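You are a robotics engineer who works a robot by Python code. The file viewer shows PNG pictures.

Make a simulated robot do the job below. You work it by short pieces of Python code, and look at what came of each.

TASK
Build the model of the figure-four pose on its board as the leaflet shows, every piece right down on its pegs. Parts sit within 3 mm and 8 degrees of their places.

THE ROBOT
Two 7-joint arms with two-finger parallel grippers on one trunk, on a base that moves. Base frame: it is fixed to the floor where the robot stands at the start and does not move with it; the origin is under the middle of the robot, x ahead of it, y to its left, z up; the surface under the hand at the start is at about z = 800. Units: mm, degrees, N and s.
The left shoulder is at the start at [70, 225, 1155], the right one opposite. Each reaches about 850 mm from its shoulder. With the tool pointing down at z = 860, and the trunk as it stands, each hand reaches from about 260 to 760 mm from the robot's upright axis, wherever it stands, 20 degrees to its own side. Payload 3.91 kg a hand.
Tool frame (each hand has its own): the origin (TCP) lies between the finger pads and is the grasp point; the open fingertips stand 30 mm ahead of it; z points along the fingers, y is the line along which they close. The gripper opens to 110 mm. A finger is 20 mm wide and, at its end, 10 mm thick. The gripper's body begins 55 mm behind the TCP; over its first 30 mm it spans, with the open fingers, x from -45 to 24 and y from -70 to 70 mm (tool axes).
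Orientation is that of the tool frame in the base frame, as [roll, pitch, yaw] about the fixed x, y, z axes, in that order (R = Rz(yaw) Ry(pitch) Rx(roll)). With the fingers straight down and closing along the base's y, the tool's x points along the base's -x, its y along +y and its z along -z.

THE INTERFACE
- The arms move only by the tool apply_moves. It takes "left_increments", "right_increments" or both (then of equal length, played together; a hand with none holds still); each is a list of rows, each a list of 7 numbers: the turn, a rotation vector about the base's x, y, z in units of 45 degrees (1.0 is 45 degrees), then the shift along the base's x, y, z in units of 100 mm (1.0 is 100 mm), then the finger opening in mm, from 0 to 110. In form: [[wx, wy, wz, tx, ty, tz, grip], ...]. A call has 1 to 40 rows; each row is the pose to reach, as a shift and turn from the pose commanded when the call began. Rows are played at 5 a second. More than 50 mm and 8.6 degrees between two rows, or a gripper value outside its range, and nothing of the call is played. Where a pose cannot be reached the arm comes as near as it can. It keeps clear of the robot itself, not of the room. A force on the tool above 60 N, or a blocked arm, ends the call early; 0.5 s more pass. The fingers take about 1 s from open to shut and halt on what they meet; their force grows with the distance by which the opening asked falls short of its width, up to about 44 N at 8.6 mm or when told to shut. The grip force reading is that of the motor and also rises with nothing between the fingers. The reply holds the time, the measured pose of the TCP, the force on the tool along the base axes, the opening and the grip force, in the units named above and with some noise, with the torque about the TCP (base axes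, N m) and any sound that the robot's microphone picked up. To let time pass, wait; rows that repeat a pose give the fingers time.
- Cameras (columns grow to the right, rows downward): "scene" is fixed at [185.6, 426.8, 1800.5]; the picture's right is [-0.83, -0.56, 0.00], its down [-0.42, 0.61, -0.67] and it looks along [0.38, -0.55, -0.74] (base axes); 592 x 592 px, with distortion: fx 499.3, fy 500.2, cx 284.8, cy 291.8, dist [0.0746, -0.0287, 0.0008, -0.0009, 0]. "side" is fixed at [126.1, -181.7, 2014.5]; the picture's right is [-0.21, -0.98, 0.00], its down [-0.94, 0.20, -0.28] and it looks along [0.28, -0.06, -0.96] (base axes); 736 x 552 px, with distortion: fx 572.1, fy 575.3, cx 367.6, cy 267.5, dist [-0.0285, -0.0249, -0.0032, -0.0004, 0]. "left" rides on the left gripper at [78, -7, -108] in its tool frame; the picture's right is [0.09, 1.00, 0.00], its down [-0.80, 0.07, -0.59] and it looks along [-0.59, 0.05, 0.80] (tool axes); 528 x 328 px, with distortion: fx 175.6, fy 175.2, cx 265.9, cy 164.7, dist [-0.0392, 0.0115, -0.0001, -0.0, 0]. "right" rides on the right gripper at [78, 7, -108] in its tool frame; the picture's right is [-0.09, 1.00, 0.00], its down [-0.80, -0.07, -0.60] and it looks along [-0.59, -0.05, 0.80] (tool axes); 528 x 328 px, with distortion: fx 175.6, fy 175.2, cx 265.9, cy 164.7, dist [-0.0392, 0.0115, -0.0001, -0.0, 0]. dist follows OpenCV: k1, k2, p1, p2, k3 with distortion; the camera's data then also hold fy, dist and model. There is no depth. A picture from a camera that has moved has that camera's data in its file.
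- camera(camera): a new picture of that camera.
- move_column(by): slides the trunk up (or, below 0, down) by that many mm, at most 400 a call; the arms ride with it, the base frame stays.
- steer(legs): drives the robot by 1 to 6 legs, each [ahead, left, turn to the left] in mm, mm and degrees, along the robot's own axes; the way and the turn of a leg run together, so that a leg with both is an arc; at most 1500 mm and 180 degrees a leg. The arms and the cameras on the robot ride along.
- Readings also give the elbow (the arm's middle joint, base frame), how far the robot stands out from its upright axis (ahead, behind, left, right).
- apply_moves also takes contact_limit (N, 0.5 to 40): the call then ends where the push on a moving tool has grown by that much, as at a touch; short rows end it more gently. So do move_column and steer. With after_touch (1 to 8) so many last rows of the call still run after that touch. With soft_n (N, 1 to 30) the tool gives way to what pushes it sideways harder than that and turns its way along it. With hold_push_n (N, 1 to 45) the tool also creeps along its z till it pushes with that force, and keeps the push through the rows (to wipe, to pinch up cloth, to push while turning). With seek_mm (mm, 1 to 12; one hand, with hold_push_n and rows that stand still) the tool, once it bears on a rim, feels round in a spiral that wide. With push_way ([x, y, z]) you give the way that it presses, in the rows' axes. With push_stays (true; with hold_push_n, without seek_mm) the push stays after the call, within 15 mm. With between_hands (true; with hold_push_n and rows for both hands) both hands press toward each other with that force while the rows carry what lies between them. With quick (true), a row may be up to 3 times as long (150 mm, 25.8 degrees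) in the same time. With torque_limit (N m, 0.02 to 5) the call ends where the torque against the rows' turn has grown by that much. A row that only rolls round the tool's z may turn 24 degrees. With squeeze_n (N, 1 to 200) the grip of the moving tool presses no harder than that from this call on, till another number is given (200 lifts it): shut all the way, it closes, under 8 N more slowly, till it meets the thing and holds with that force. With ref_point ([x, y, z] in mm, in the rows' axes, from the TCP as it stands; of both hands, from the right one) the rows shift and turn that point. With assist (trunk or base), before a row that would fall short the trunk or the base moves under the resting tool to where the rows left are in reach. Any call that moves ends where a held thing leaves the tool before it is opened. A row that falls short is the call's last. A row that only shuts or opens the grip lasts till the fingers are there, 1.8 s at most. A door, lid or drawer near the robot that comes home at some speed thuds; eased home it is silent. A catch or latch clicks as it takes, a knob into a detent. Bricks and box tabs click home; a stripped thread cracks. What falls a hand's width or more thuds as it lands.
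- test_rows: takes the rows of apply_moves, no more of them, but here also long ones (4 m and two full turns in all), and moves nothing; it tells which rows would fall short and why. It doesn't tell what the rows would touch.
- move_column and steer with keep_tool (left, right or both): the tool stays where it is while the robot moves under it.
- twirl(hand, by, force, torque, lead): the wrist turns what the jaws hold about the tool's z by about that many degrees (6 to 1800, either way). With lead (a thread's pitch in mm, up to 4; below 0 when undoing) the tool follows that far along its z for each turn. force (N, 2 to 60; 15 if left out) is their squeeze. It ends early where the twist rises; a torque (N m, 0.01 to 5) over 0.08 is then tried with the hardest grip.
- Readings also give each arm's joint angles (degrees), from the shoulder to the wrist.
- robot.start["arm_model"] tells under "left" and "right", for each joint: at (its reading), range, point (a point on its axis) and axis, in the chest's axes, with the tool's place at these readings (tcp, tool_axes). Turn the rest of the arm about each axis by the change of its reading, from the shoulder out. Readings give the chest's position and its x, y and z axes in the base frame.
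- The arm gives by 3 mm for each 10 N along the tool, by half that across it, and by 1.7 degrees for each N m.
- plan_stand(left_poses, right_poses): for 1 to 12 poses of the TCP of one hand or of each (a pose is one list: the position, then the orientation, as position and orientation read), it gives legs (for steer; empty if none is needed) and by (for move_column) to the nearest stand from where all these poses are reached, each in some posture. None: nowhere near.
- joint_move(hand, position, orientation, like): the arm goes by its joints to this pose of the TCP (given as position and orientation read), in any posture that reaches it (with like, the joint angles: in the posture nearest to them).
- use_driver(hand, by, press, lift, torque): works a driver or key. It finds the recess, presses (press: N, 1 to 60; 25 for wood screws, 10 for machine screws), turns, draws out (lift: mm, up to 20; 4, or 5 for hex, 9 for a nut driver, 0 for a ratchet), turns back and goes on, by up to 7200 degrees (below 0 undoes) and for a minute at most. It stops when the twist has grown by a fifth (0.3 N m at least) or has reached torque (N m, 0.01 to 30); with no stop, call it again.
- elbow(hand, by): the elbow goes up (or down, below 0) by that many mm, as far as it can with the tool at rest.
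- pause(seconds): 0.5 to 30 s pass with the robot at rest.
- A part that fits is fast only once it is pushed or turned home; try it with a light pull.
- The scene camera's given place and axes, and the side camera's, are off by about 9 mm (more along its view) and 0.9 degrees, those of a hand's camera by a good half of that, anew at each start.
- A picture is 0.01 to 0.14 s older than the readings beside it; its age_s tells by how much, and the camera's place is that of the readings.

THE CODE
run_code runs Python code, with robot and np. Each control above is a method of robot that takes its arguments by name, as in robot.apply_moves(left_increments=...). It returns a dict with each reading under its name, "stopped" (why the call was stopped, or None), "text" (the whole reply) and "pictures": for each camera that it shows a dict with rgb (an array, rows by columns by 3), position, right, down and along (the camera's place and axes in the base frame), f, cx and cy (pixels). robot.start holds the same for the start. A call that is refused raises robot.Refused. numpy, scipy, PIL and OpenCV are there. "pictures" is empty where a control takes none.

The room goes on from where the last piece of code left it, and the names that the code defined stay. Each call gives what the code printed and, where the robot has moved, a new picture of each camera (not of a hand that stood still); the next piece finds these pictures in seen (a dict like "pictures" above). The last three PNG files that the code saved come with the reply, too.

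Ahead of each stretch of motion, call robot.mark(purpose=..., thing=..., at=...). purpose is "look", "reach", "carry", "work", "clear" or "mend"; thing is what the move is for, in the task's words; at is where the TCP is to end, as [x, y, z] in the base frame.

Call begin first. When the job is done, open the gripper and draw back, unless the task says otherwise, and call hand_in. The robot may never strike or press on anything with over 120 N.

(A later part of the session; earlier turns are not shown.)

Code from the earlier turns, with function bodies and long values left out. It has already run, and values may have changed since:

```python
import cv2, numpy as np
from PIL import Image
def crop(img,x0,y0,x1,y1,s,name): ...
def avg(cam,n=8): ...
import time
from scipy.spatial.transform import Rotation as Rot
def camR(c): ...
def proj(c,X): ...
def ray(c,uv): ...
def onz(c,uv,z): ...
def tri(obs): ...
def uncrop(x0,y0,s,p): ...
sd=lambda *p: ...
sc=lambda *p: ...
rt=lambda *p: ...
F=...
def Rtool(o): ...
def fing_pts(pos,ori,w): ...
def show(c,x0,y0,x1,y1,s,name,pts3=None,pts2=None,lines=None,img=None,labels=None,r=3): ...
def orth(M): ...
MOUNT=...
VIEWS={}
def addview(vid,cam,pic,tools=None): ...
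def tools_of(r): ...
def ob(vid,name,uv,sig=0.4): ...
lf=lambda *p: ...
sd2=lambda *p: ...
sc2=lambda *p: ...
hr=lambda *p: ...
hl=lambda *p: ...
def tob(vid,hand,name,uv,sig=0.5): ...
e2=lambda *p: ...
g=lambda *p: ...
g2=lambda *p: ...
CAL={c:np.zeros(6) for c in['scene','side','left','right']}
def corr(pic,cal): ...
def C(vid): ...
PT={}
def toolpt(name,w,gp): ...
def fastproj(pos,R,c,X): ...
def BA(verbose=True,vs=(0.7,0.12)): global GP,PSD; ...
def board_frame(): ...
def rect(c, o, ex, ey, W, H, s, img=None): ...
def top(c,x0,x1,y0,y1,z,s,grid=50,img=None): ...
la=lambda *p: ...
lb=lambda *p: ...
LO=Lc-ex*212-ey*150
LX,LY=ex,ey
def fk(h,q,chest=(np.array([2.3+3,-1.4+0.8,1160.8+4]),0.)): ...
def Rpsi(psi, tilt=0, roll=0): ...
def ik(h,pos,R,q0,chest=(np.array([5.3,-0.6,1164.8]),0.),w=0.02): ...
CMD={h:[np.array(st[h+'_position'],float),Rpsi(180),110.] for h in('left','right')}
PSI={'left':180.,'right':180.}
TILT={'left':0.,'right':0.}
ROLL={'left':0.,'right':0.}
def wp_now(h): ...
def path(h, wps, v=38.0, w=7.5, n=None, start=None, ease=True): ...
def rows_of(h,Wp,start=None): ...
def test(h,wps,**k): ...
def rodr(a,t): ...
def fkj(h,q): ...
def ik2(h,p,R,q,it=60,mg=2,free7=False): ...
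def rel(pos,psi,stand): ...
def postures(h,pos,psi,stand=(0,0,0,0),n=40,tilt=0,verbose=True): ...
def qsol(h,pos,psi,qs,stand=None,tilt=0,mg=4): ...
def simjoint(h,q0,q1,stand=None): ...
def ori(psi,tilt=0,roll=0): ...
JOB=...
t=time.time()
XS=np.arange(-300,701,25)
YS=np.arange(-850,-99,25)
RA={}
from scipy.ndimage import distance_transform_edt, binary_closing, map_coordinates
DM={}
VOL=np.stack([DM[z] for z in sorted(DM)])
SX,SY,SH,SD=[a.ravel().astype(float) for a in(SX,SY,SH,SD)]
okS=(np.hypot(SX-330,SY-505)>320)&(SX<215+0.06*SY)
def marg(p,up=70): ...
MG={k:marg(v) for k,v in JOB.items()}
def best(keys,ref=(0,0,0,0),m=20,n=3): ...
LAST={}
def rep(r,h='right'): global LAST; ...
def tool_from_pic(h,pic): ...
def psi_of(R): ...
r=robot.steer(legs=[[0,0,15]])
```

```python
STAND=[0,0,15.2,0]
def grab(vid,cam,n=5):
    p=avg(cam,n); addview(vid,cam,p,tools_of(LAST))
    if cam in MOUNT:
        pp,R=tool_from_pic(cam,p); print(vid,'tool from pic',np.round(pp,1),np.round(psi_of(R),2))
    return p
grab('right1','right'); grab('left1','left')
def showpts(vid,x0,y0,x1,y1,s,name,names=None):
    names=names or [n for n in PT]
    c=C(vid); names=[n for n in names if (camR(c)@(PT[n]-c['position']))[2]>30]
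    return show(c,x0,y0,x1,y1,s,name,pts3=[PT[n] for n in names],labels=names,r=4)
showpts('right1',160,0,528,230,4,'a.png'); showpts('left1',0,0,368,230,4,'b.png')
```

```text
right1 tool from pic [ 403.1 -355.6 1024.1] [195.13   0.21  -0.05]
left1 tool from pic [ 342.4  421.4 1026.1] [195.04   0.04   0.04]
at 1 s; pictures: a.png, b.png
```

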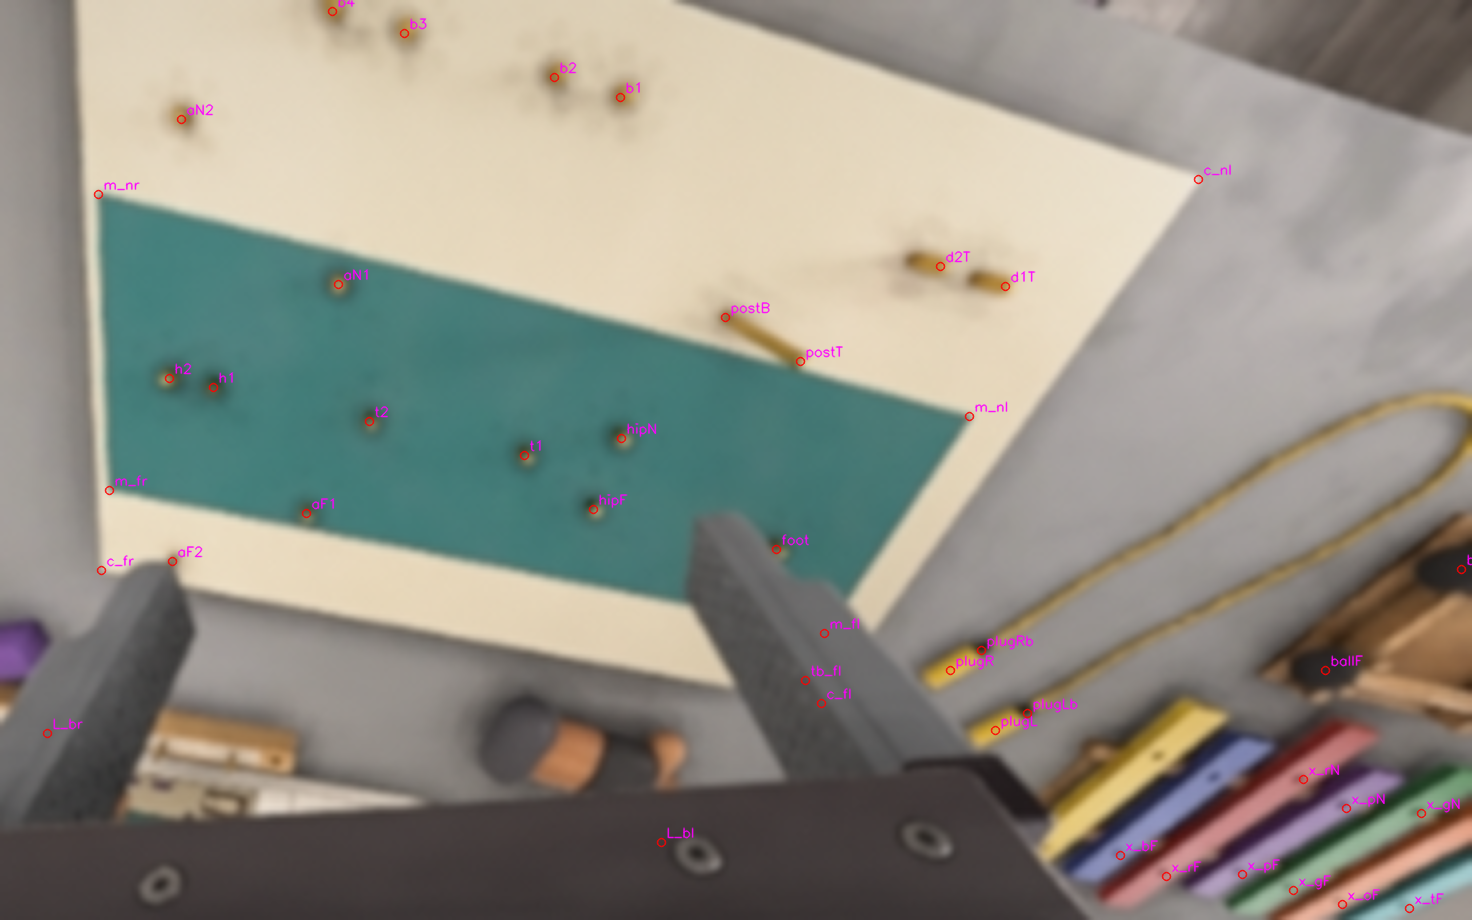

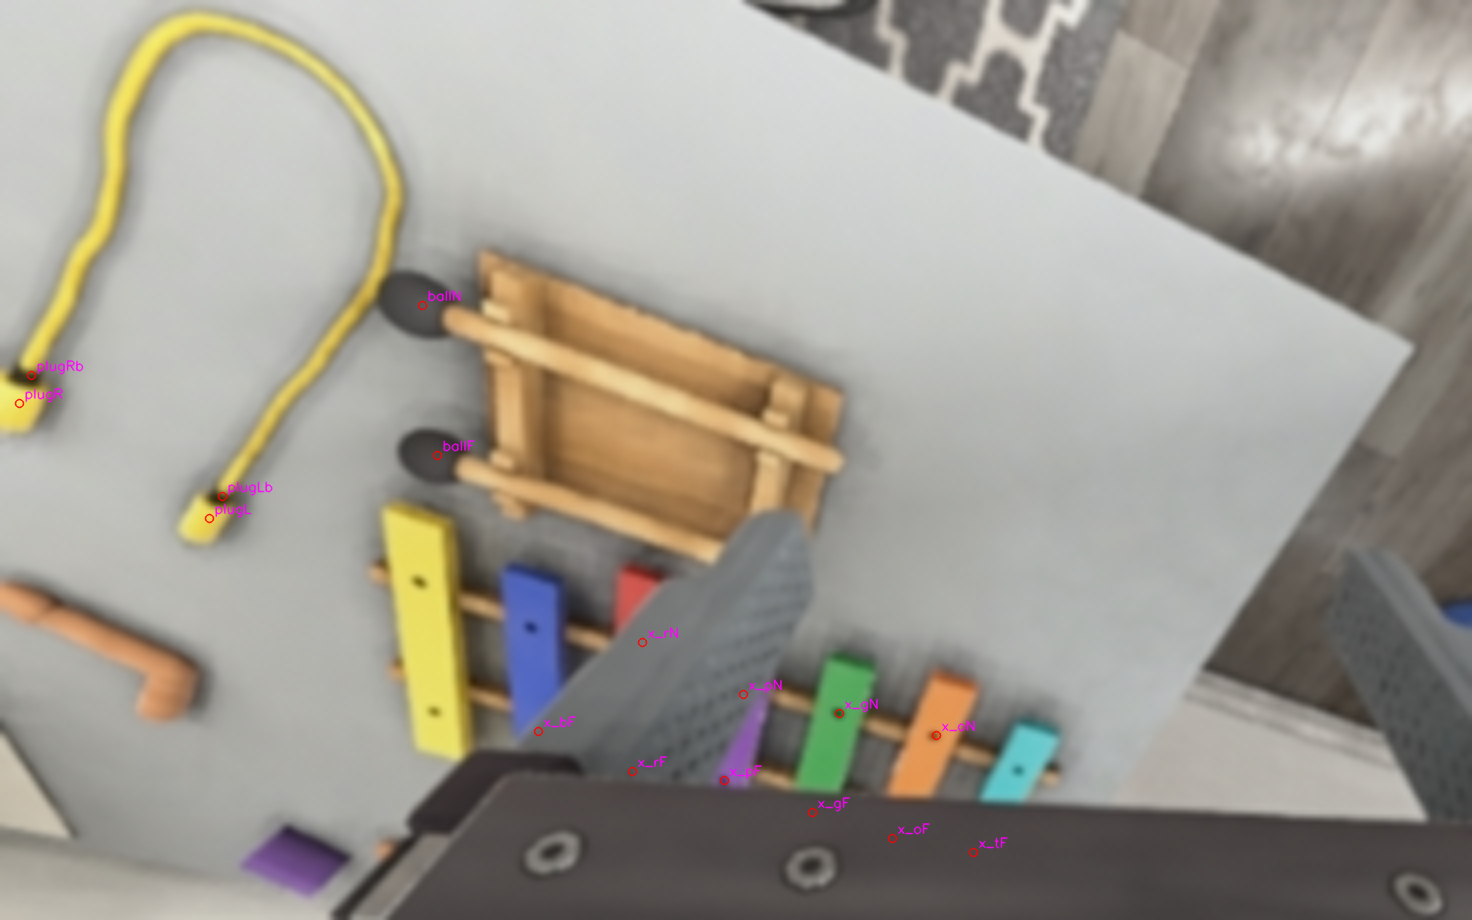

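```python
r1=lambda *p:uncrop(160,0,4,p)
for n,p in{'m_nr':(98,194),'m_fr':(110,491),'m_nl':(971,416),'c_nl':(1200,176),'b3':(406,32),'b2':(555,76),'b1':(622,96),'aN2':(183,119),'aN1':(339,284),'h2':(169,379),'h1':(214,387),'t2':(371,422),'t1':(525,455),'hipN':(623,438),'hipF':(594,509),'aF1':(307,513),'foot':(778,550),'postT':(799,361),'postB':(727,318),'d2T':(941,266),'d1T':(1005,286)}.items(): ob('right1',n,r1(*p),0.5)
l1=lambda *p:uncrop(0,0,4,p)
for n,p in{'ballN':(419,304),'ballF':(436,456),'x_gN':(838,713),'x_oN':(935,735),'plugL':(207,519),'plugLb':(221,497)}.items(): ob('left1',n,l1(*p),0.5)
def sync(h='right',pic=None):
    pic=pic or robot.camera(camera=h)['pictures'][h]
    p,R=tool_from_pic(h,pic); e=psi_of(R)
    e[0]+=360*np.round((PSI[h]-e[0])/360)
    CMD[h][0]=p; CMD[h][1]=R; PSI[h],TILT[h],ROLL[h]=e
    return np.round(np.r_[p,e],2)
def go(wps,h='right',hold=0,check=True,v=38.,w=7.5,n=None,ease=True,**kw):
    sync(h); Wp=path(h,wps,v=v,w=w,n=n,ease=ease)
    if hold: Wp=np.vstack([Wp]+[Wp[-1:]]*hold)
    assert len(Wp)<=40,len(Wp)
    rows=rows_of(h,Wp)
    if check:
        t=robot.test_rows(**{h+'_increments':rows})['text']
        if 'short' in t.split('\n')[0] and 'would fall short' in t: print('NOT RUN:',t); return None
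    r=robot.apply_moves(**{h+'_increments':rows},**kw); CMD[h][2]=float(Wp[-1][6]); PSI[h]=Wp[-1][3]
    rep(r,h); extra=[l for l in r['text'].split('\n') if not l.startswith(('left_','right_','clock','trunk','robot x','stands','chest'))]
    print(len(rows),'rows',extra,'now',sync(h,r['pictures'].get(h)))
    return r
PSI['right']=195; print(sync())
test('right',[[560,-320,945,225,0,0,90],[610,-238,885,257,0,0,75],[612,-231,835,259,0,0,75],[612,-231,900,259,0,0,75],[427,-335,940,447,0,0,75],[427,-335,857,447,0,0,75]])
r=go([[560,-320,945,225,0,0,90]])
```

```text
[ 403.11 -355.6  1024.11  195.13    0.21   -0.05]
40 right hand would fall short: row 29, 30, 31, 32, 33, 34, 35, 36, 37, 38, 39, 40 (row 29: joint 5, 7 at its end (1 is at the shoulder); short by 3.0 mm and 118.0 degrees; another posture of the arm reaches the last pose; with assist the robot looks for a place from which the rows are in reach)
stopped: None | t 4.5
right [557.6, -319.2, 945.7] [179.8, 0.1, -134.9] F [-0.3, -1.3, 0.2] T [0.04, 0.01, -0.01] w 90.1 0.1 q [-27.1, 130.5, 4.8, 98.3, -56.0, 30.9, 89.9]
7 rows ["right joints allow a turn about the tool's z of: [90.0, -270.0]"] now [ 558.45 -319.47  946.17  225.11   -0.06   -0.03]
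at 5 s; pictures: scene, right, side
```

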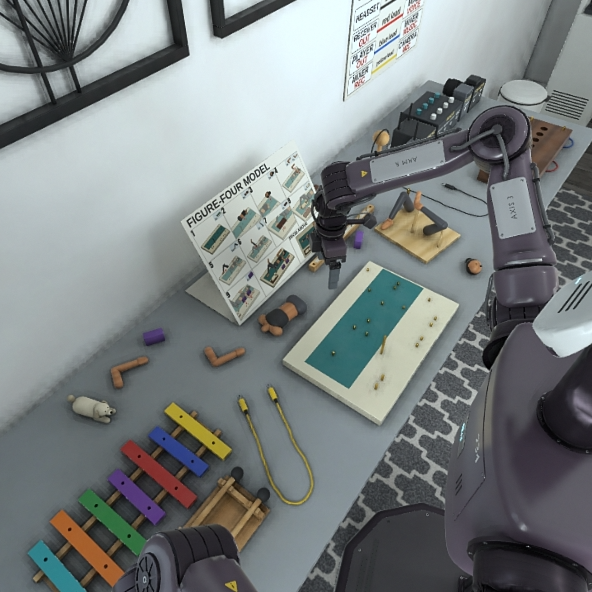

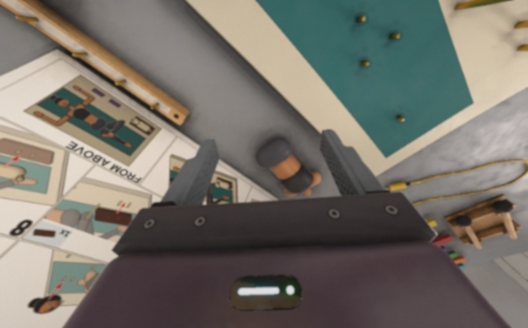

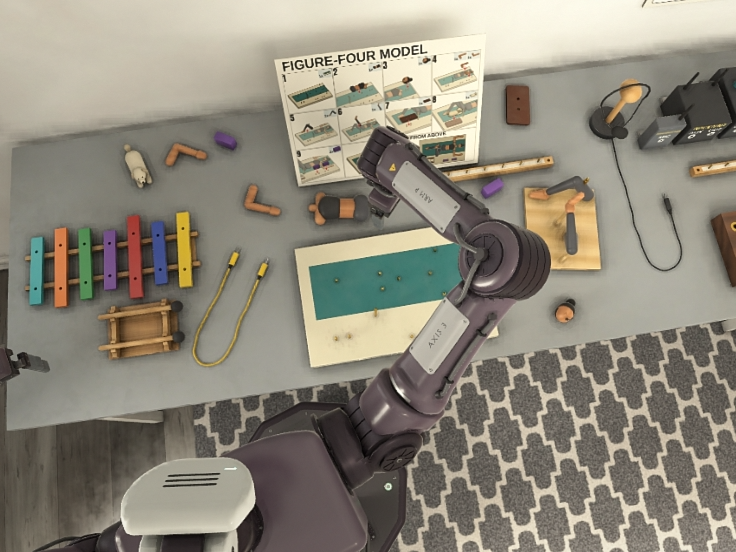

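```python
def rows_of(h,Wp,start=None):
    p0,R0=(CMD[h][0],CMD[h][1]) if start is None else start
    out=[]; prev=np.zeros(3)
    for x in Wp:
        rv=Rot.from_matrix(Rpsi(*x[3:6])@R0.T).as_rotvec(); a=np.linalg.norm(rv)
        if a>1e-6:
            alt=rv/a*(a-2*np.pi)
            if np.linalg.norm(alt-prev)<np.linalg.norm(rv-prev): rv=alt
        prev=rv
        out.append([*(np.degrees(rv)/45),*((x[:3]-p0)/100),float(np.clip(x[6],0,110))])
    return [[float(a) for a in r] for r in out]
grab('right2','right',16); grab('side2','side',6); grab('scene2','scene',6)
def sharpen(im,s=1.0,k=1.2):
    im=im.astype(np.float32); return np.clip(im+k*(im-cv2.GaussianBlur(im,(0,0),s)),0,255)
def rl(im,s=0.9,it=12):
    im=im.astype(np.float32)+1; u=im.copy()
    for i in range(it): u*=cv2.GaussianBlur(im/cv2.GaussianBlur(u,(0,0),s),(0,0),s)
    return np.clip(u-1,0,255)
sh=rl(VIEWS['right2']['pic']['f32'])
o=LO+LX*275+LY*205
Image.fromarray(rect(C('right2'),o,LX,LY,130,90,11,sh)).save('a.png')
o=LO+LX*200+LY*105
Image.fromarray(rect(C('right2'),o,LX,LY,220,105,6.5,sh)).save('b.png')
showpts('right2',200,0,528,230,4.5,'c.png')
```

```text
right2 tool from pic [ 558.5 -319.5  946.2] [225.11  -0.06  -0.03]
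at 5 s; pictures: a.png, b.png, c.png
```

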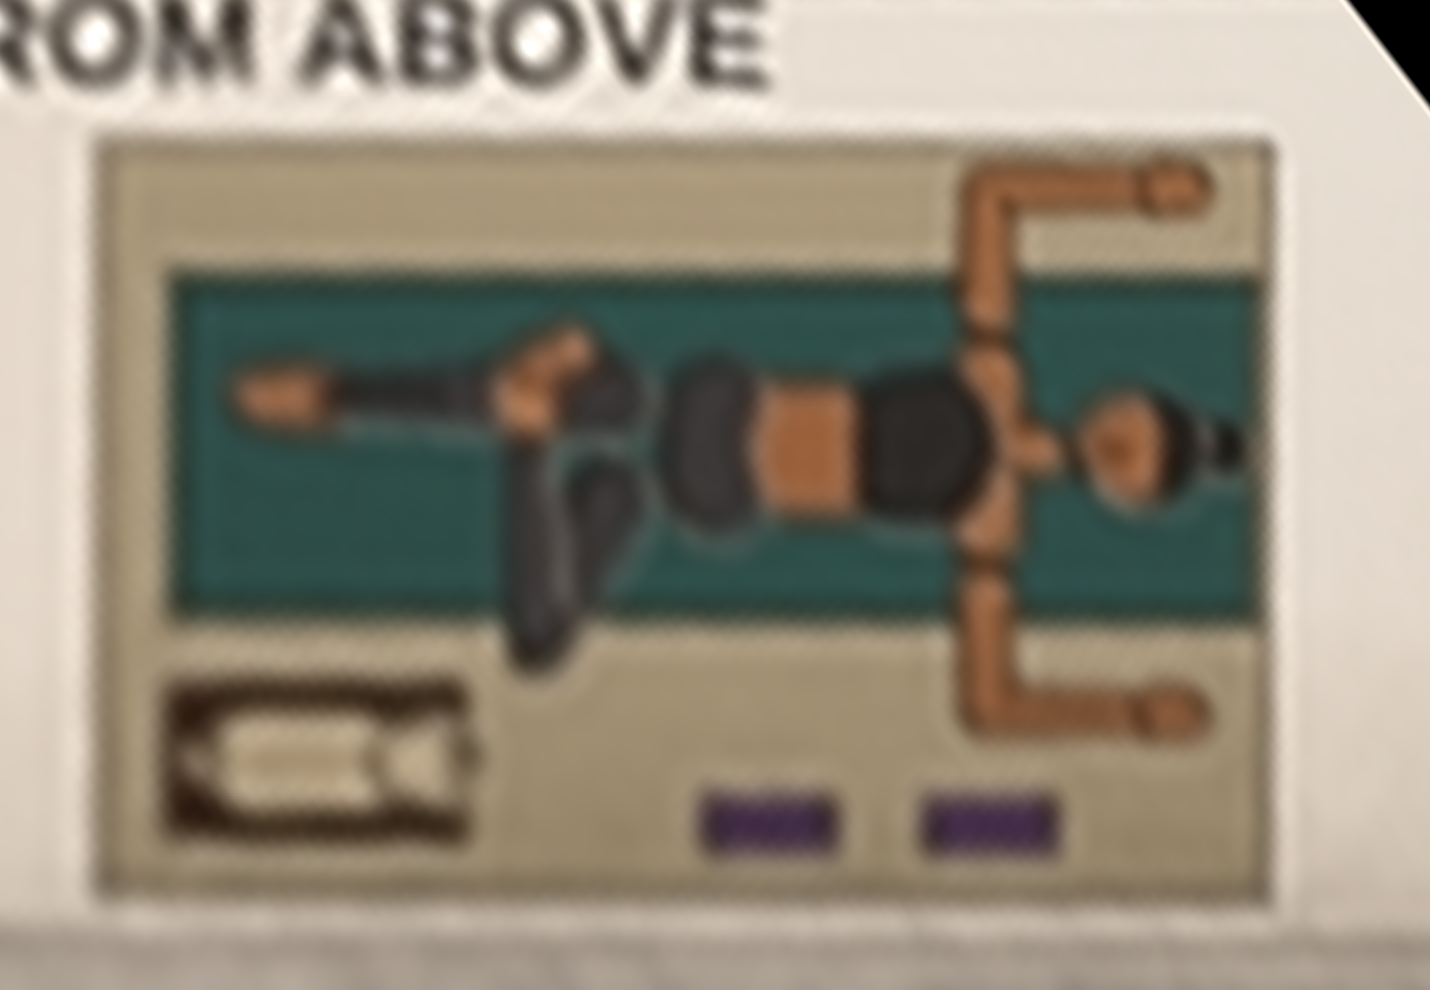

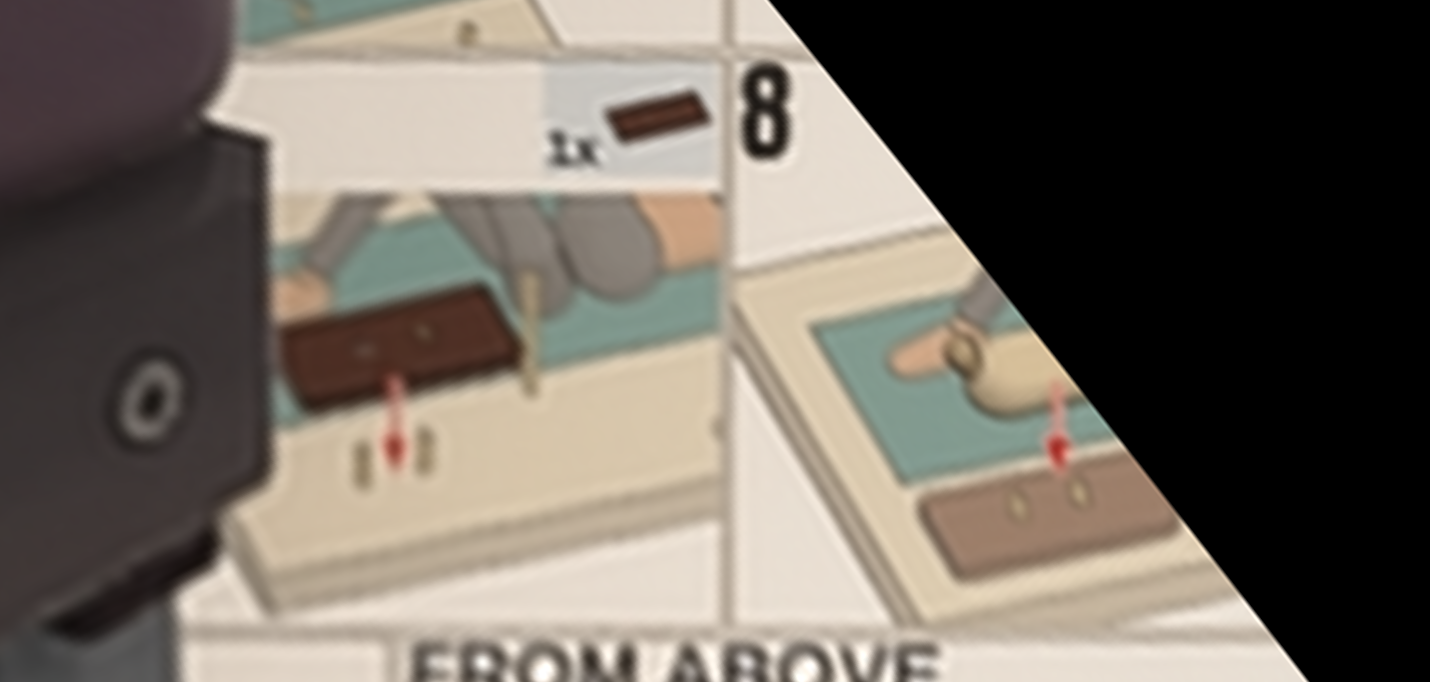

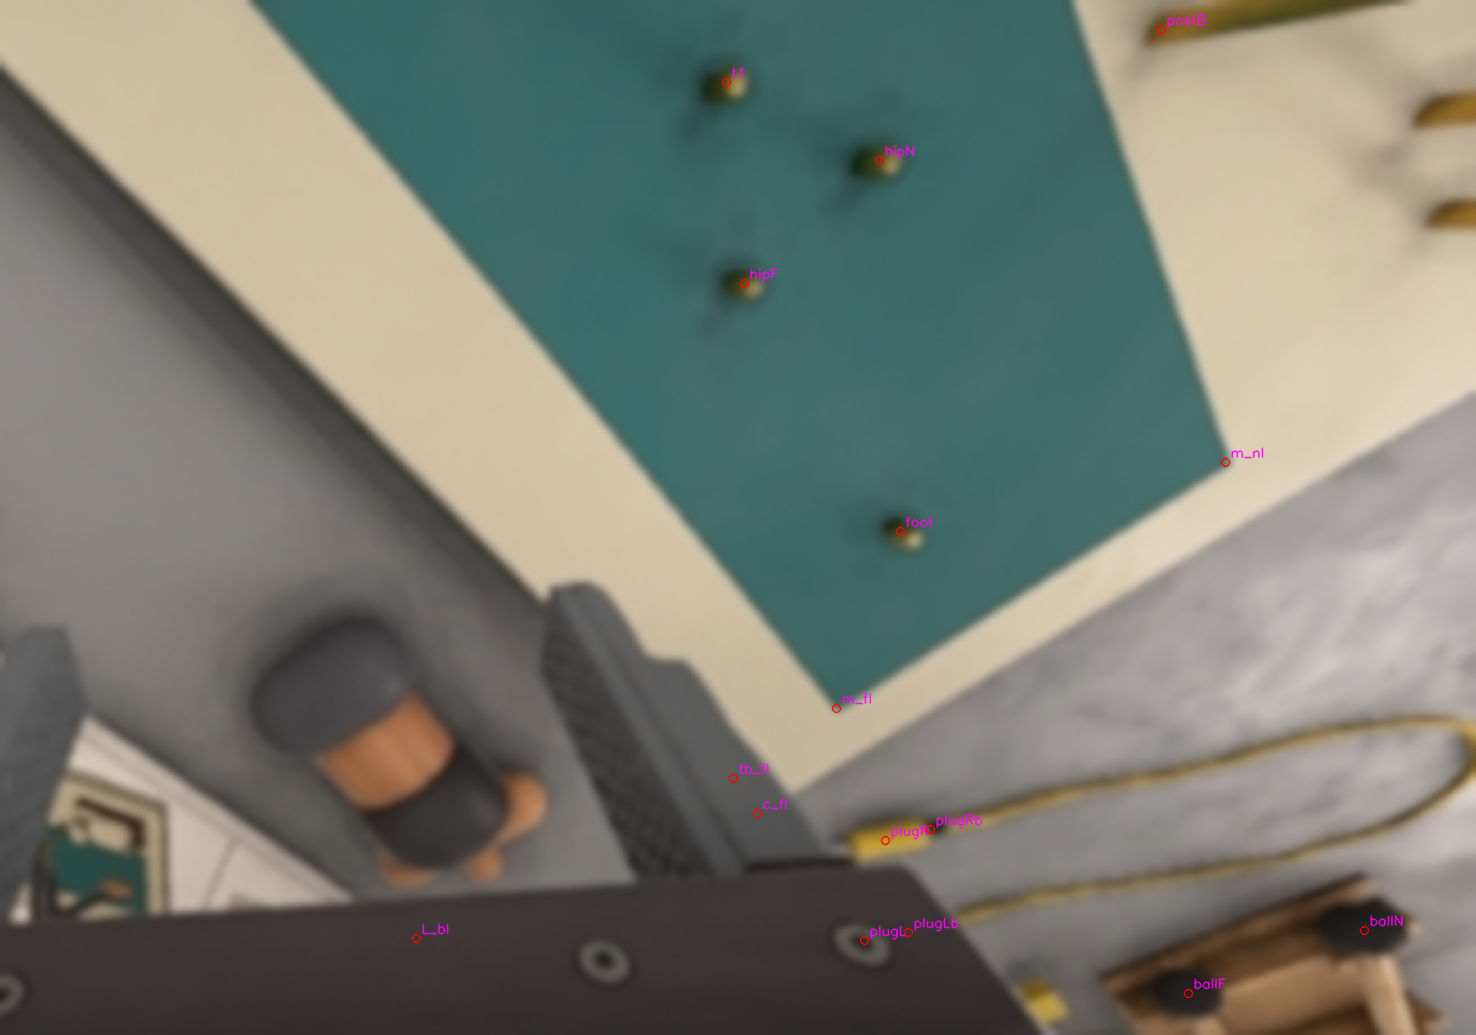

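```python
r2=lambda *p:uncrop(200,0,4.5,p)
for n,p in{'m_nl':(1232,463),'m_fl':(838,711),'t1':(727,85),'hipN':(880,162),'hipF':(743,285),'foot':(902,533),'plugR':(886,841),'plugRb':(932,830),'ballN':(1364,928)}.items(): ob('right2',n,r2(*p),0.4)
BA()
BO,BU,BV=board_frame(); print(BO,np.degrees(np.arctan2(BU[1],BU[0])))
def buv(X): d=np.array(X)-BO; return np.array([d@BU,d@BV,d[2]])
def bxyz(u,v,z=0): return BO+u*BU+v*BV+np.array([0,0,z])
for n in F: print(n,np.round(buv(PT[n]),1),np.round(PT[n],1))
LEAF=cv2.imread('a.png')[...,::-1]
H=cv2.getPerspectiveTransform(np.float32([[-200,130],[200,130],[200,-130],[-200,-130]]),np.float32([[99,141],[1274,145],[1270,901],[97,898]]))
s=3.5; U,V=np.meshgrid(np.arange(-205*s,205*s)/s,-np.arange(-135*s,135*s)/s)
M=cv2.perspectiveTransform(np.stack([U,V],-1).astype(np.float32),H)
LEAFB=np.ascontiguousarray(cv2.remap(LEAF,M[...,0],M[...,1],cv2.INTER_CUBIC)); im=LEAFB.copy()
f=lambda u,v:(int(round((u+205)*s)),int(round((135-v)*s)))
for n in F:
    u,v,_=buv(PT[n]); cv2.circle(im,f(u,v),4,(0,255,255),1,cv2.LINE_AA)
for u in range(-200,201,20):
    cv2.putText(im,str(u),(f(u,0)[0]-12,12),0,0.4,(255,0,0),1)
    for v in range(-120,121,20): cv2.circle(im,f(u,v),1,(255,0,0),-1)
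for v in range(-120,121,20): cv2.putText(im,str(v),(0,f(0,v)[1]+4),0,0.4,(255,0,0),1)
Image.fromarray(im).save('d.png')
```

```text
scene [ 3.06  5.02 -4.49  1.08 -0.18 -0.25] [3.05 3.27 1.42 0.17 0.15 0.12]
side [-0.98 -0.11 -0.46  0.15  0.2  -0.1 ] [3.3  4.19 1.73 0.21 0.15 0.07]
left [-2.44  0.52 11.82 -0.39  0.2  -0.65] [0.35 0.58 0.71 0.2  0.11 0.07]
right [-1.7  -1.65  4.15  0.31  0.05 -0.03] [0.25 0.57 0.75 0.17 0.1  0.07]
GP [ 21.6 -62.6  25.7  46.8   9.5   9.1  29.9]
side0 rms 0.16 0 []
scene0 rms 0.18 0 []
right0 rms 0.18 [ 0.4   0.53 -0.31  0.06 -0.07 -0.11] []
left0 rms 0.13 [ 0.09  0.05 -0.04 -0.03 -0.02 -0.02] []
right1 rms 0.14 [-0.15 -0.07  0.04 -0.01  0.01 -0.  ] []
left1 rms 0.12 [ 0.27 -0.1   0.04 -0.01 -0.02 -0.03] []
right2 rms 0.11 [-0.13 -0.44  0.07 -0.02  0.04  0.  ] []
[('right0', 'right', ('f', -1, -1, 0), array([0.6, 0.9]))]
[ 403.66821009 -294.11313841  821.26717386] -92.72575169514272
c_fl [-200.   129.3    0.1] [ 542.3 -100.5  821.3]
c_fr [200.1 129.9   0. ] [ 523.9 -500.2  821.3]
c_nr [ 199.3 -129.9    0. ] [ 264.4 -487.   821.3]
c_nl [-199.5 -129.3   -0.1] [284.  -88.7 821.1]
m_fl [-174.7   85.1    0. ] [ 497.  -123.6  821.3]
m_fr [194.5  85.4   0. ] [ 479.7 -492.5  821.3]
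m_nl [-174.5  -34.4    0.2] [ 377.6 -118.2  821.5]
m_nr [195.1 -33.6   0. ] [ 360.8 -487.4  821.3]
foot [-119.2   42.9    6.7] [ 452.2 -177.1  828. ]
hipF [-25.   42.9   6.9] [ 447.7 -271.2  828.2]
hipN [-24.9   8.6   7.8] [ 413.5 -269.6  829. ]
t1 [13.2 25.5  7.1] [ 428.5 -308.5  828.4]
t2 [82.1 25.9  6.8] [ 425.6 -377.3  828.1]
h1 [148.2  26.1   6.1] [ 422.7 -443.4  827.3]
h2 [166.2  26.3   6.3] [ 422.1 -461.4  827.6]
aF1 [103.2  75.5   3.4] [ 474.2 -400.8  824.7]
aF2 [164.4 115.4   2.9] [ 511.1 -463.8  824.2]
aN1 [103.2 -23.4   5. ] [ 375.4 -396.   826.2]
aN2 [164.4 -63.    3.2] [ 332.9 -455.3  824.5]
b1 [  18.5 -102.     5.2] [ 300.9 -307.8  826.4]
b2 [  42.2 -102.     5.3] [ 299.8 -331.4  826.6]
b3 [  93.5 -102.     4.9] [ 297.4 -382.6  826.2]
b4 [ 117.3 -102.1    5.8] [ 296.1 -406.4  827. ]
postT [-49.6 -45.2  70.6] [ 360.9 -242.4  891.9]
postB [-49.7 -45.6   2. ] [ 360.5 -242.3  823.3]
d1T [-138.6  -81.5   20.4] [ 328.8 -151.8  841.7]
d2T [-110.4  -81.5   20.7] [ 327.5 -179.9  842. ]
at 5 s; pictures: d.png
```

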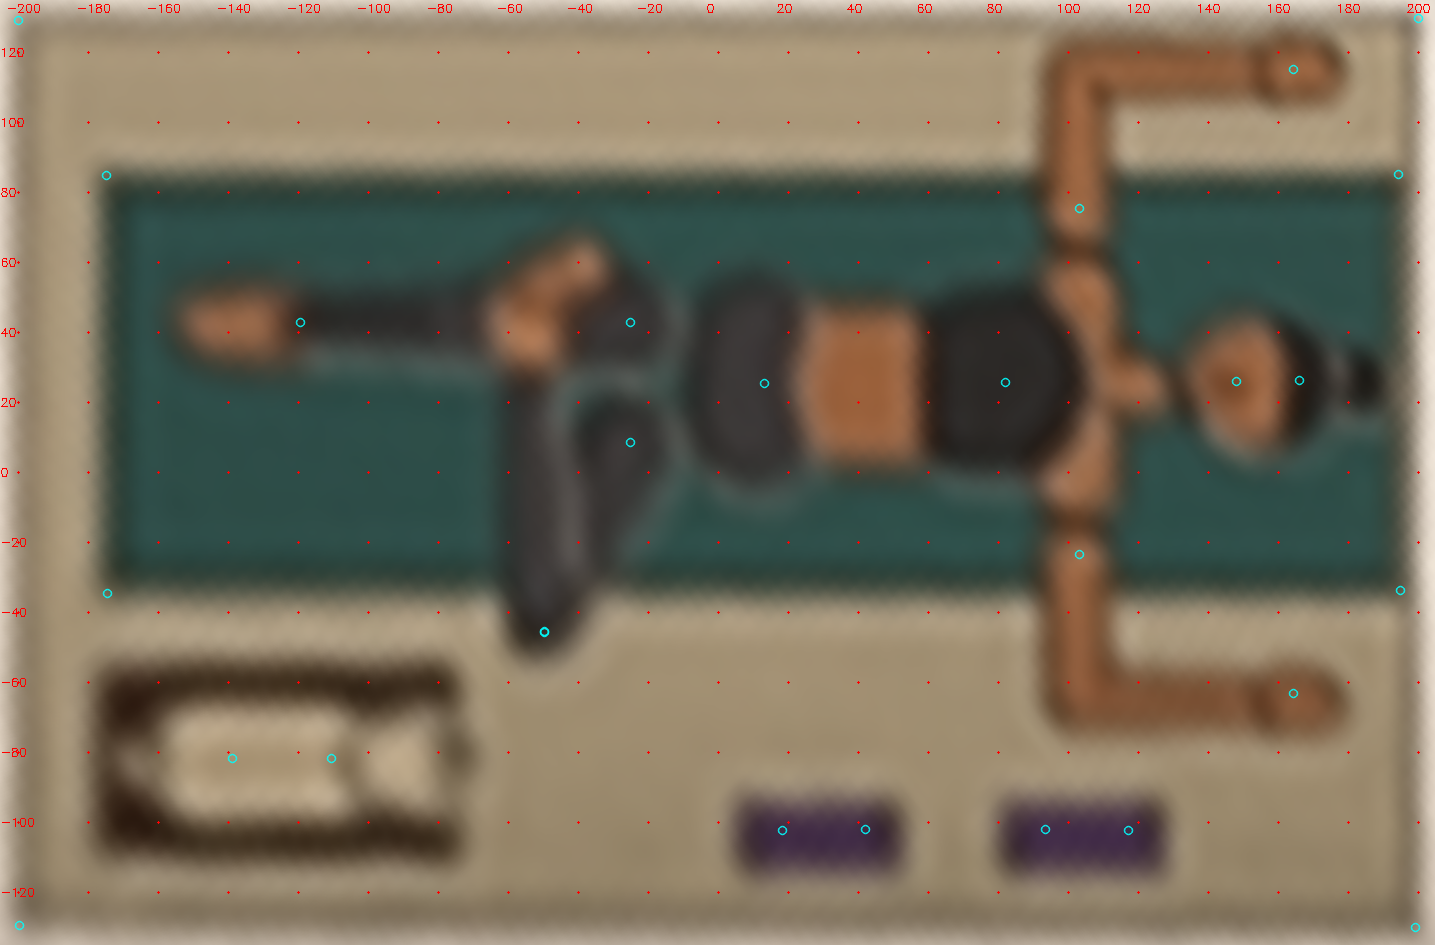

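```python
ims=[top(C(v),565,675,-295,-135,812,4.5,grid=10,img=i) for v,i in(('side0',None),('scene0',None),('right2',sh),('left0',None))]
Image.fromarray(np.vstack([np.hstack(ims[:2]),np.hstack(ims[2:])])).save('a.png')
```

```text
at 5 s; pictures: a.png
```

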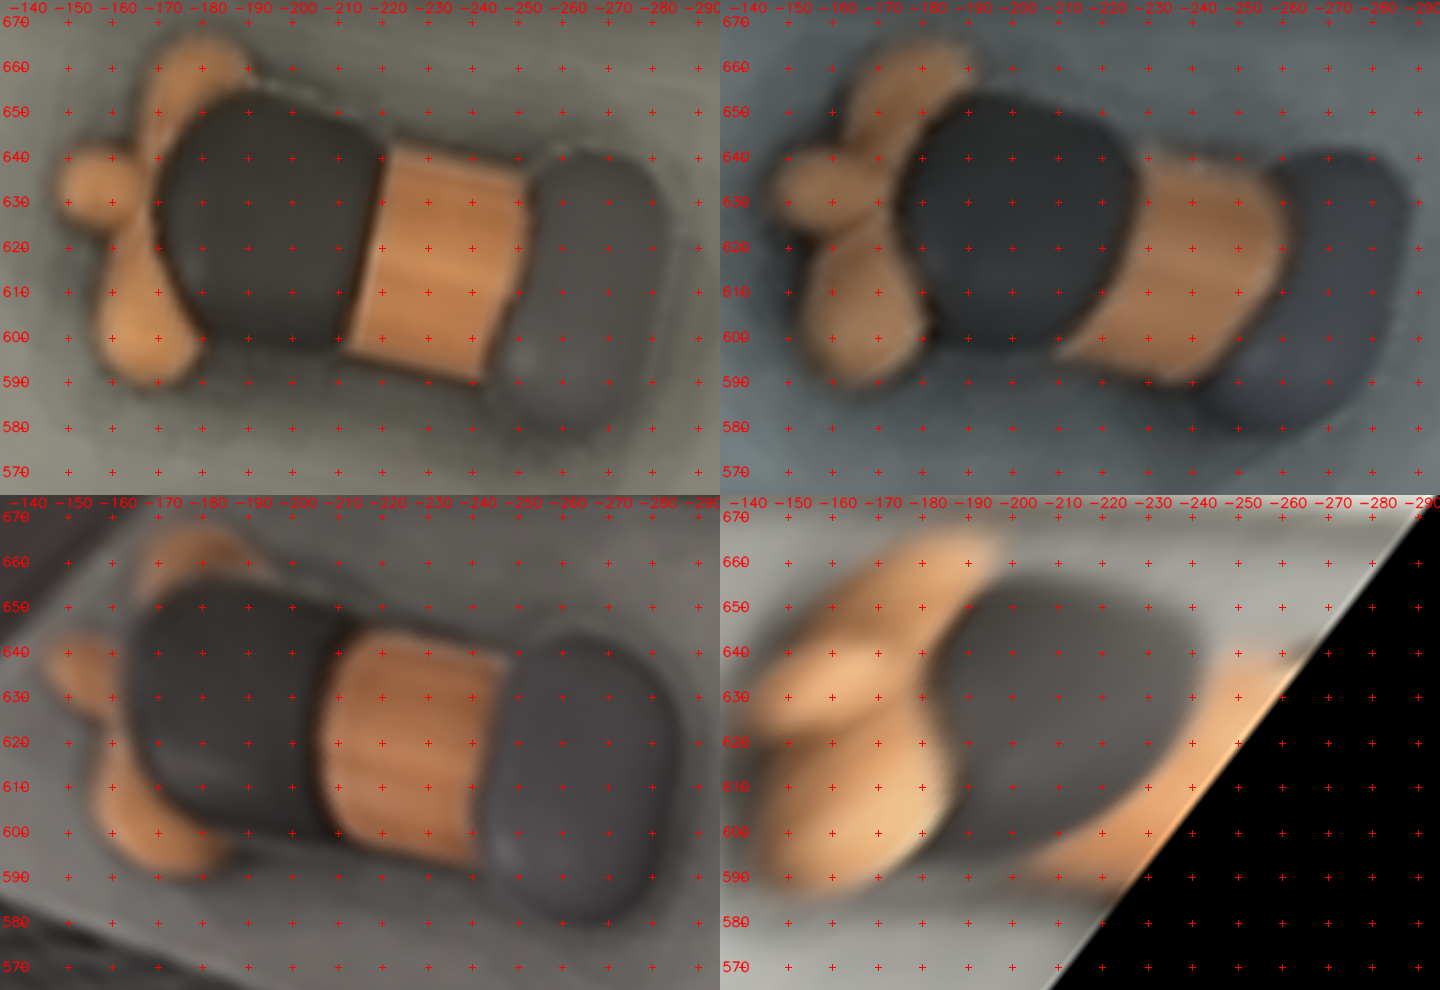

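```python
robot.mark(purpose='reach',thing='torso',at=[615.6,-232,835])
r=go([[610,-241,895,255,0,0,74],[615.6,-232,865,258,0,0,72],[615.6,-232,835,258,0,0,72]],v=30)
grab('right3','right',4)
c=C('right3'); TP=lambda h='right':(CMD[h][0],CMD[h][1])
Image.fromarray(top(c,565,675,-295,-135,815,7,grid=10)).save('a.png')
```

```text
stopped: None | t 6.7
right [614.3, -232.7, 834.2] [-180.0, 0.1, -102.0] F [-0.1, 0.0, 1.0] T [0.01, 0.0, -0.01] w 72.4 0.0 q [-59.5, 140.6, 21.9, 84.3, -44.0, 27.1, 69.3]
9 rows ["right joints allow a turn about the tool's z of: [110.0, -240.0]"] now [ 616.15 -231.07  835.08  258.05   -0.14   -0.05]
right3 tool from pic [ 616.1 -231.1  835.1] [258.05  -0.14  -0.05]
at 7 s; pictures: scene, right, side, a.png
```

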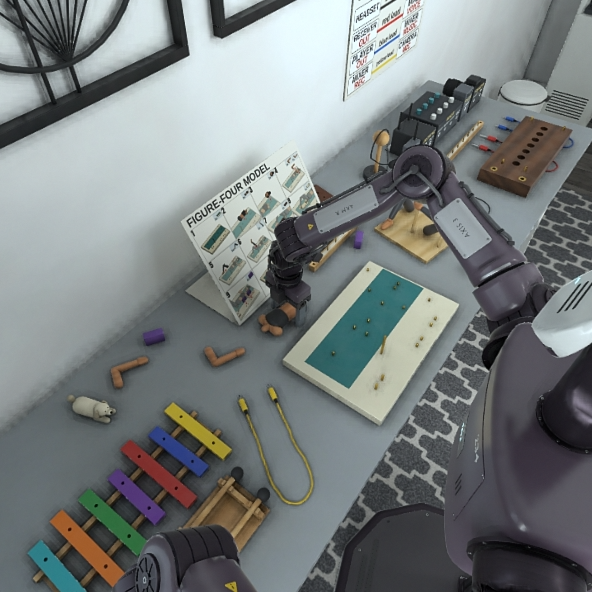

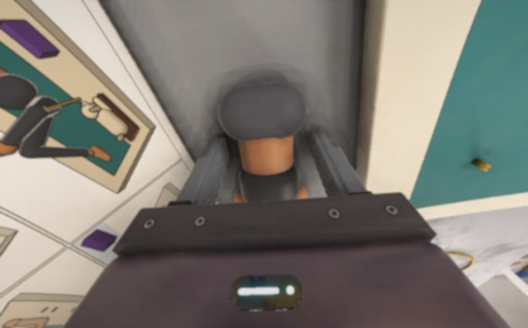

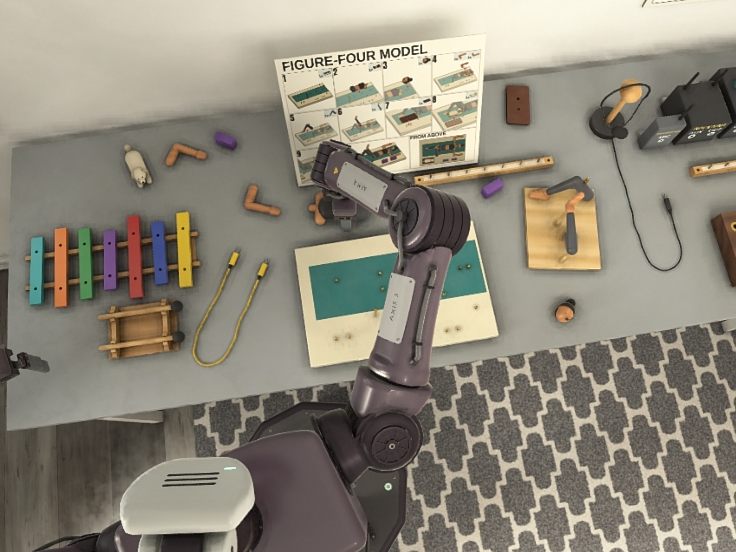

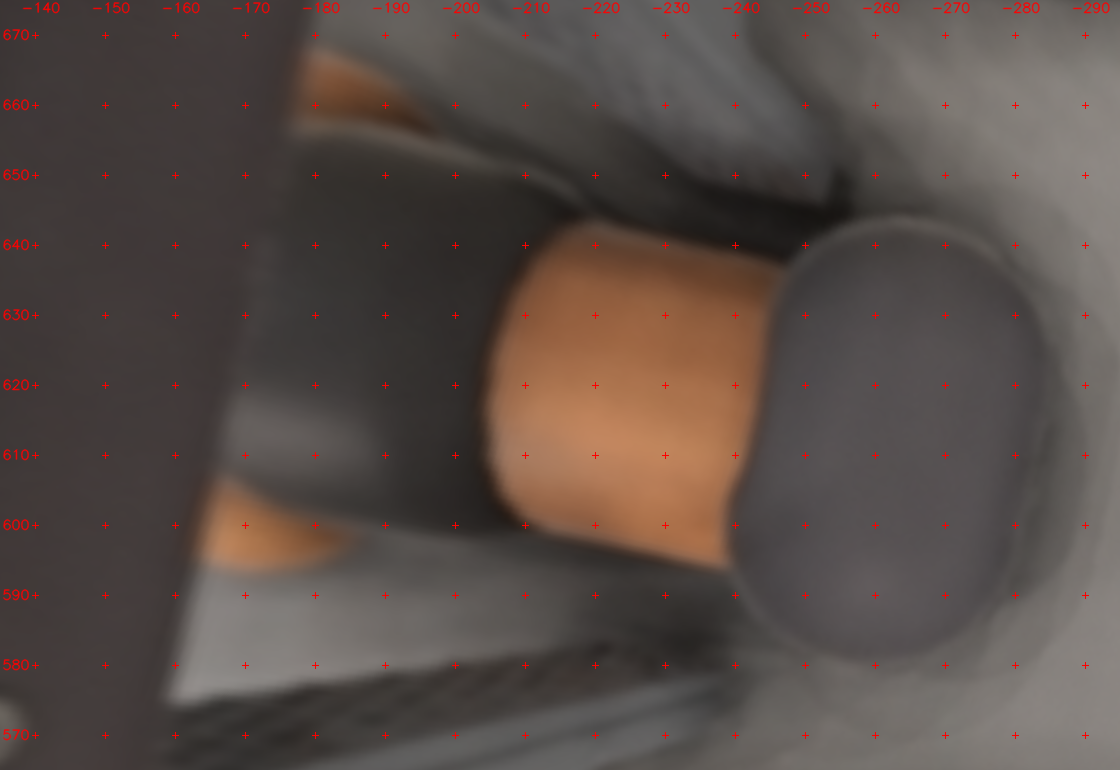

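```python
def grip(wd,h='right',n=1,**kw):
    r=robot.apply_moves(**{h+'_increments':[[0,0,0,0,0,0,float(wd)]]*n},**kw); CMD[h][2]=float(wd); rep(r,h); print('now',sync(h,r['pictures'].get(h))); return r
def toolview(vid,zt,x0=-60,x1=90,y0=-70,y1=70,s=7,grid=10,img=None,h='right',tool=None):
    # picture of the tool-frame plane z=zt; tool x up, tool y right
    c=C(vid); p,R=tool if tool is not None else tool_from_pic(h,VIEWS[vid]['pic'])
    if tool is None: c=corr(VIEWS[vid]['pic'],CAL[h])
    im=np.ascontiguousarray(rect(c,p+R@[x1,y0,zt],R[:,1],-R[:,0],y1-y0,x1-x0,s,img))
    if grid:
        for x in range(int(np.ceil(x0/grid))*grid,int(x1)+1,grid):
            for y in range(int(np.ceil(y0/grid))*grid,int(y1)+1,grid): cv2.drawMarker(im,(int(round((y-y0)*s)),int(round((x1-x)*s))),(0,255,255) if y==0 or x==0 else (255,0,0),cv2.MARKER_CROSS,7,1)
            cv2.putText(im,str(x),(2,int((x1-x)*s)+4),0,0.45,(255,255,0),1,cv2.LINE_AA)
        for y in range(int(np.ceil(y0/grid))*grid,int(y1)+1,grid): cv2.putText(im,str(y),(int((y-y0)*s)-10,12),0,0.45,(255,255,0),1,cv2.LINE_AA)
    return im
r=grip(0,squeeze_n=30)
grab('right4','right',4)
Image.fromarray(np.hstack([toolview('right3',20,-60,70,-50,50),toolview('right4',20,-60,70,-50,50)])).save('a.png')
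```

```text
stopped: None | t 9.3
right [614.6, -232.9, 834.4] [179.7, 0.0, -102.0] F [-0.5, 0.7, 1.8] T [0.0, -0.03, -0.01] w 43.5 26.3 q [-59.7, 140.7, 21.9, 83.9, -44.1, 27.6, 69.1]
now [ 615.98 -231.98  834.57  258.13   -0.07   -0.24]
right4 tool from pic [ 616.  -232.   834.6] [258.13  -0.07  -0.24]
at 9 s; pictures: scene, right, side, a.png
```

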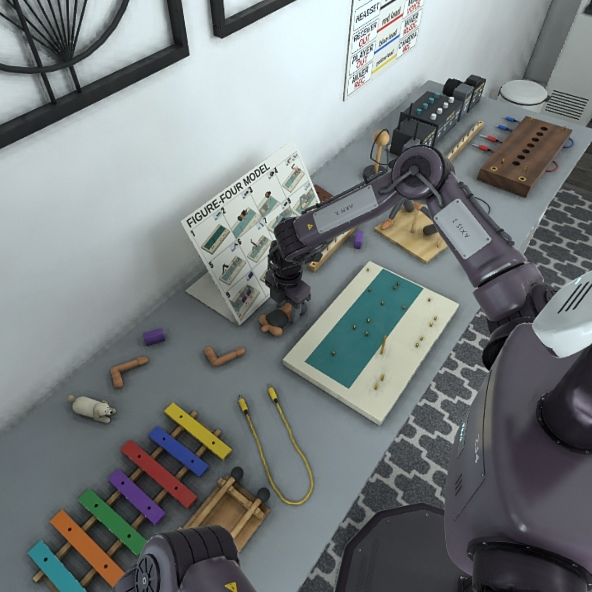

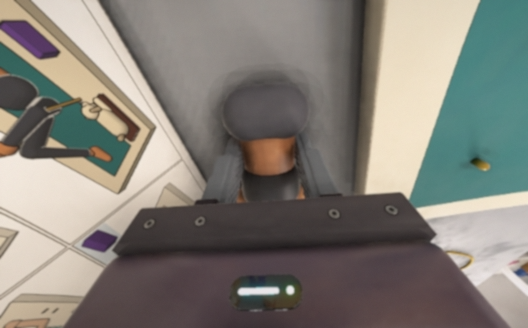

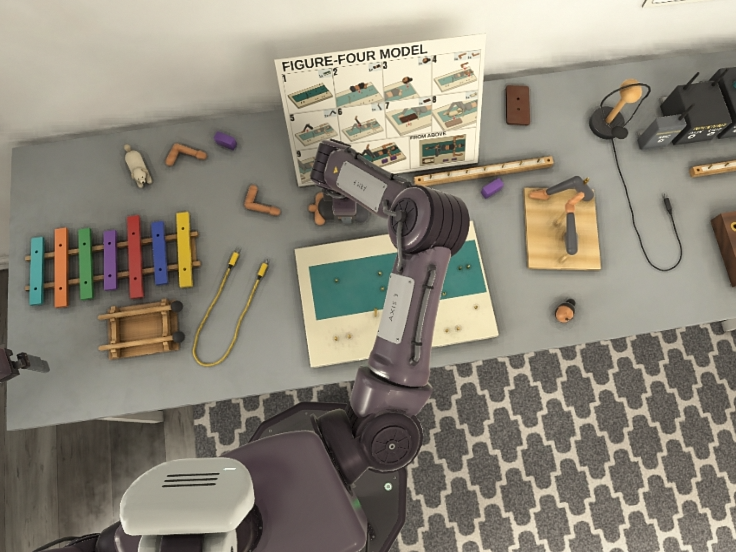

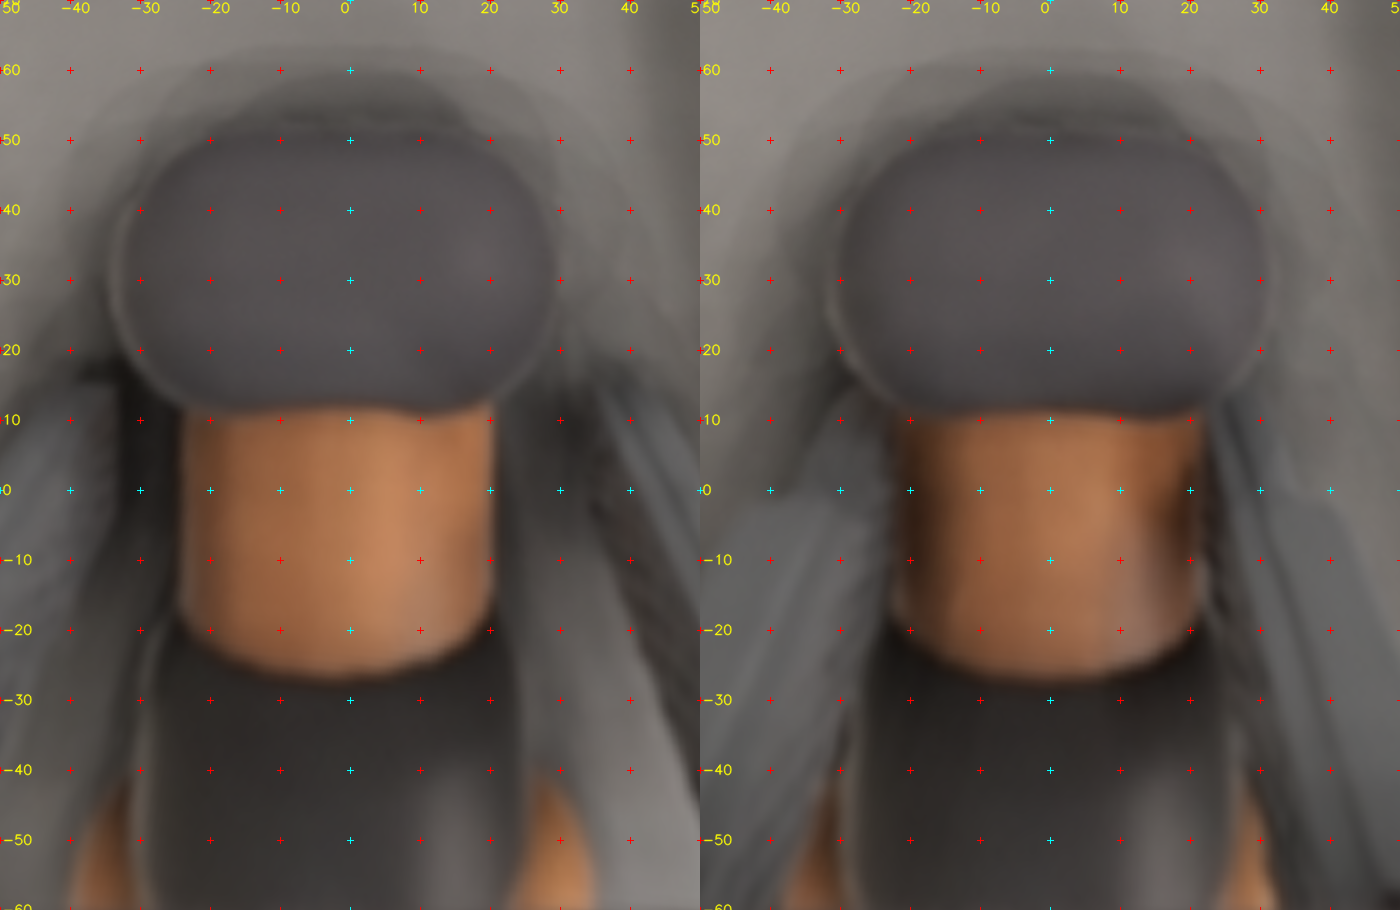

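```python
tg=bxyz(43.8,25.8,834.6-800); print(tg)
robot.mark(purpose='carry',thing='torso',at=[float(a) for a in tg])
r=go([[616,-232,870,260,0,0,0],[575,-255,922,305,0,0,0],[460,-322,922,415,0,0,0],[tg[0],tg[1],895,447,0,0,0],[tg[0],tg[1],877,448,0,0,0]],w=7.6)
grab('right5','right',5)
showpts('right5',80,0,480,230,3.6,'a.png',list(F))
Image.fromarray(toolview('right5',20,-60,70,-50,50)).save('b.png')
```

```text
[ 427.35609355 -339.09051246  855.86717386]
stopped: None | t 16.1
right [426.6, -339.8, 874.2] [-179.4, 0.0, 87.6] F [0.4, -0.6, -0.4] T [0.03, -0.01, -0.03] w 43.5 25.9 q [-6.8, 128.4, -25.9, 123.6, -42.4, 15.7, -128.9]
29 rows ["right joints allow a turn about the tool's z of: [310.0, -50.0]"] now [ 427.48 -339.9   875.62  447.69   -0.04    0.46]
right5 tool from pic [ 427.5 -339.9  875.6] [87.69 -0.04  0.46]
at 16 s; pictures: scene, right, side, a.png, b.png
```

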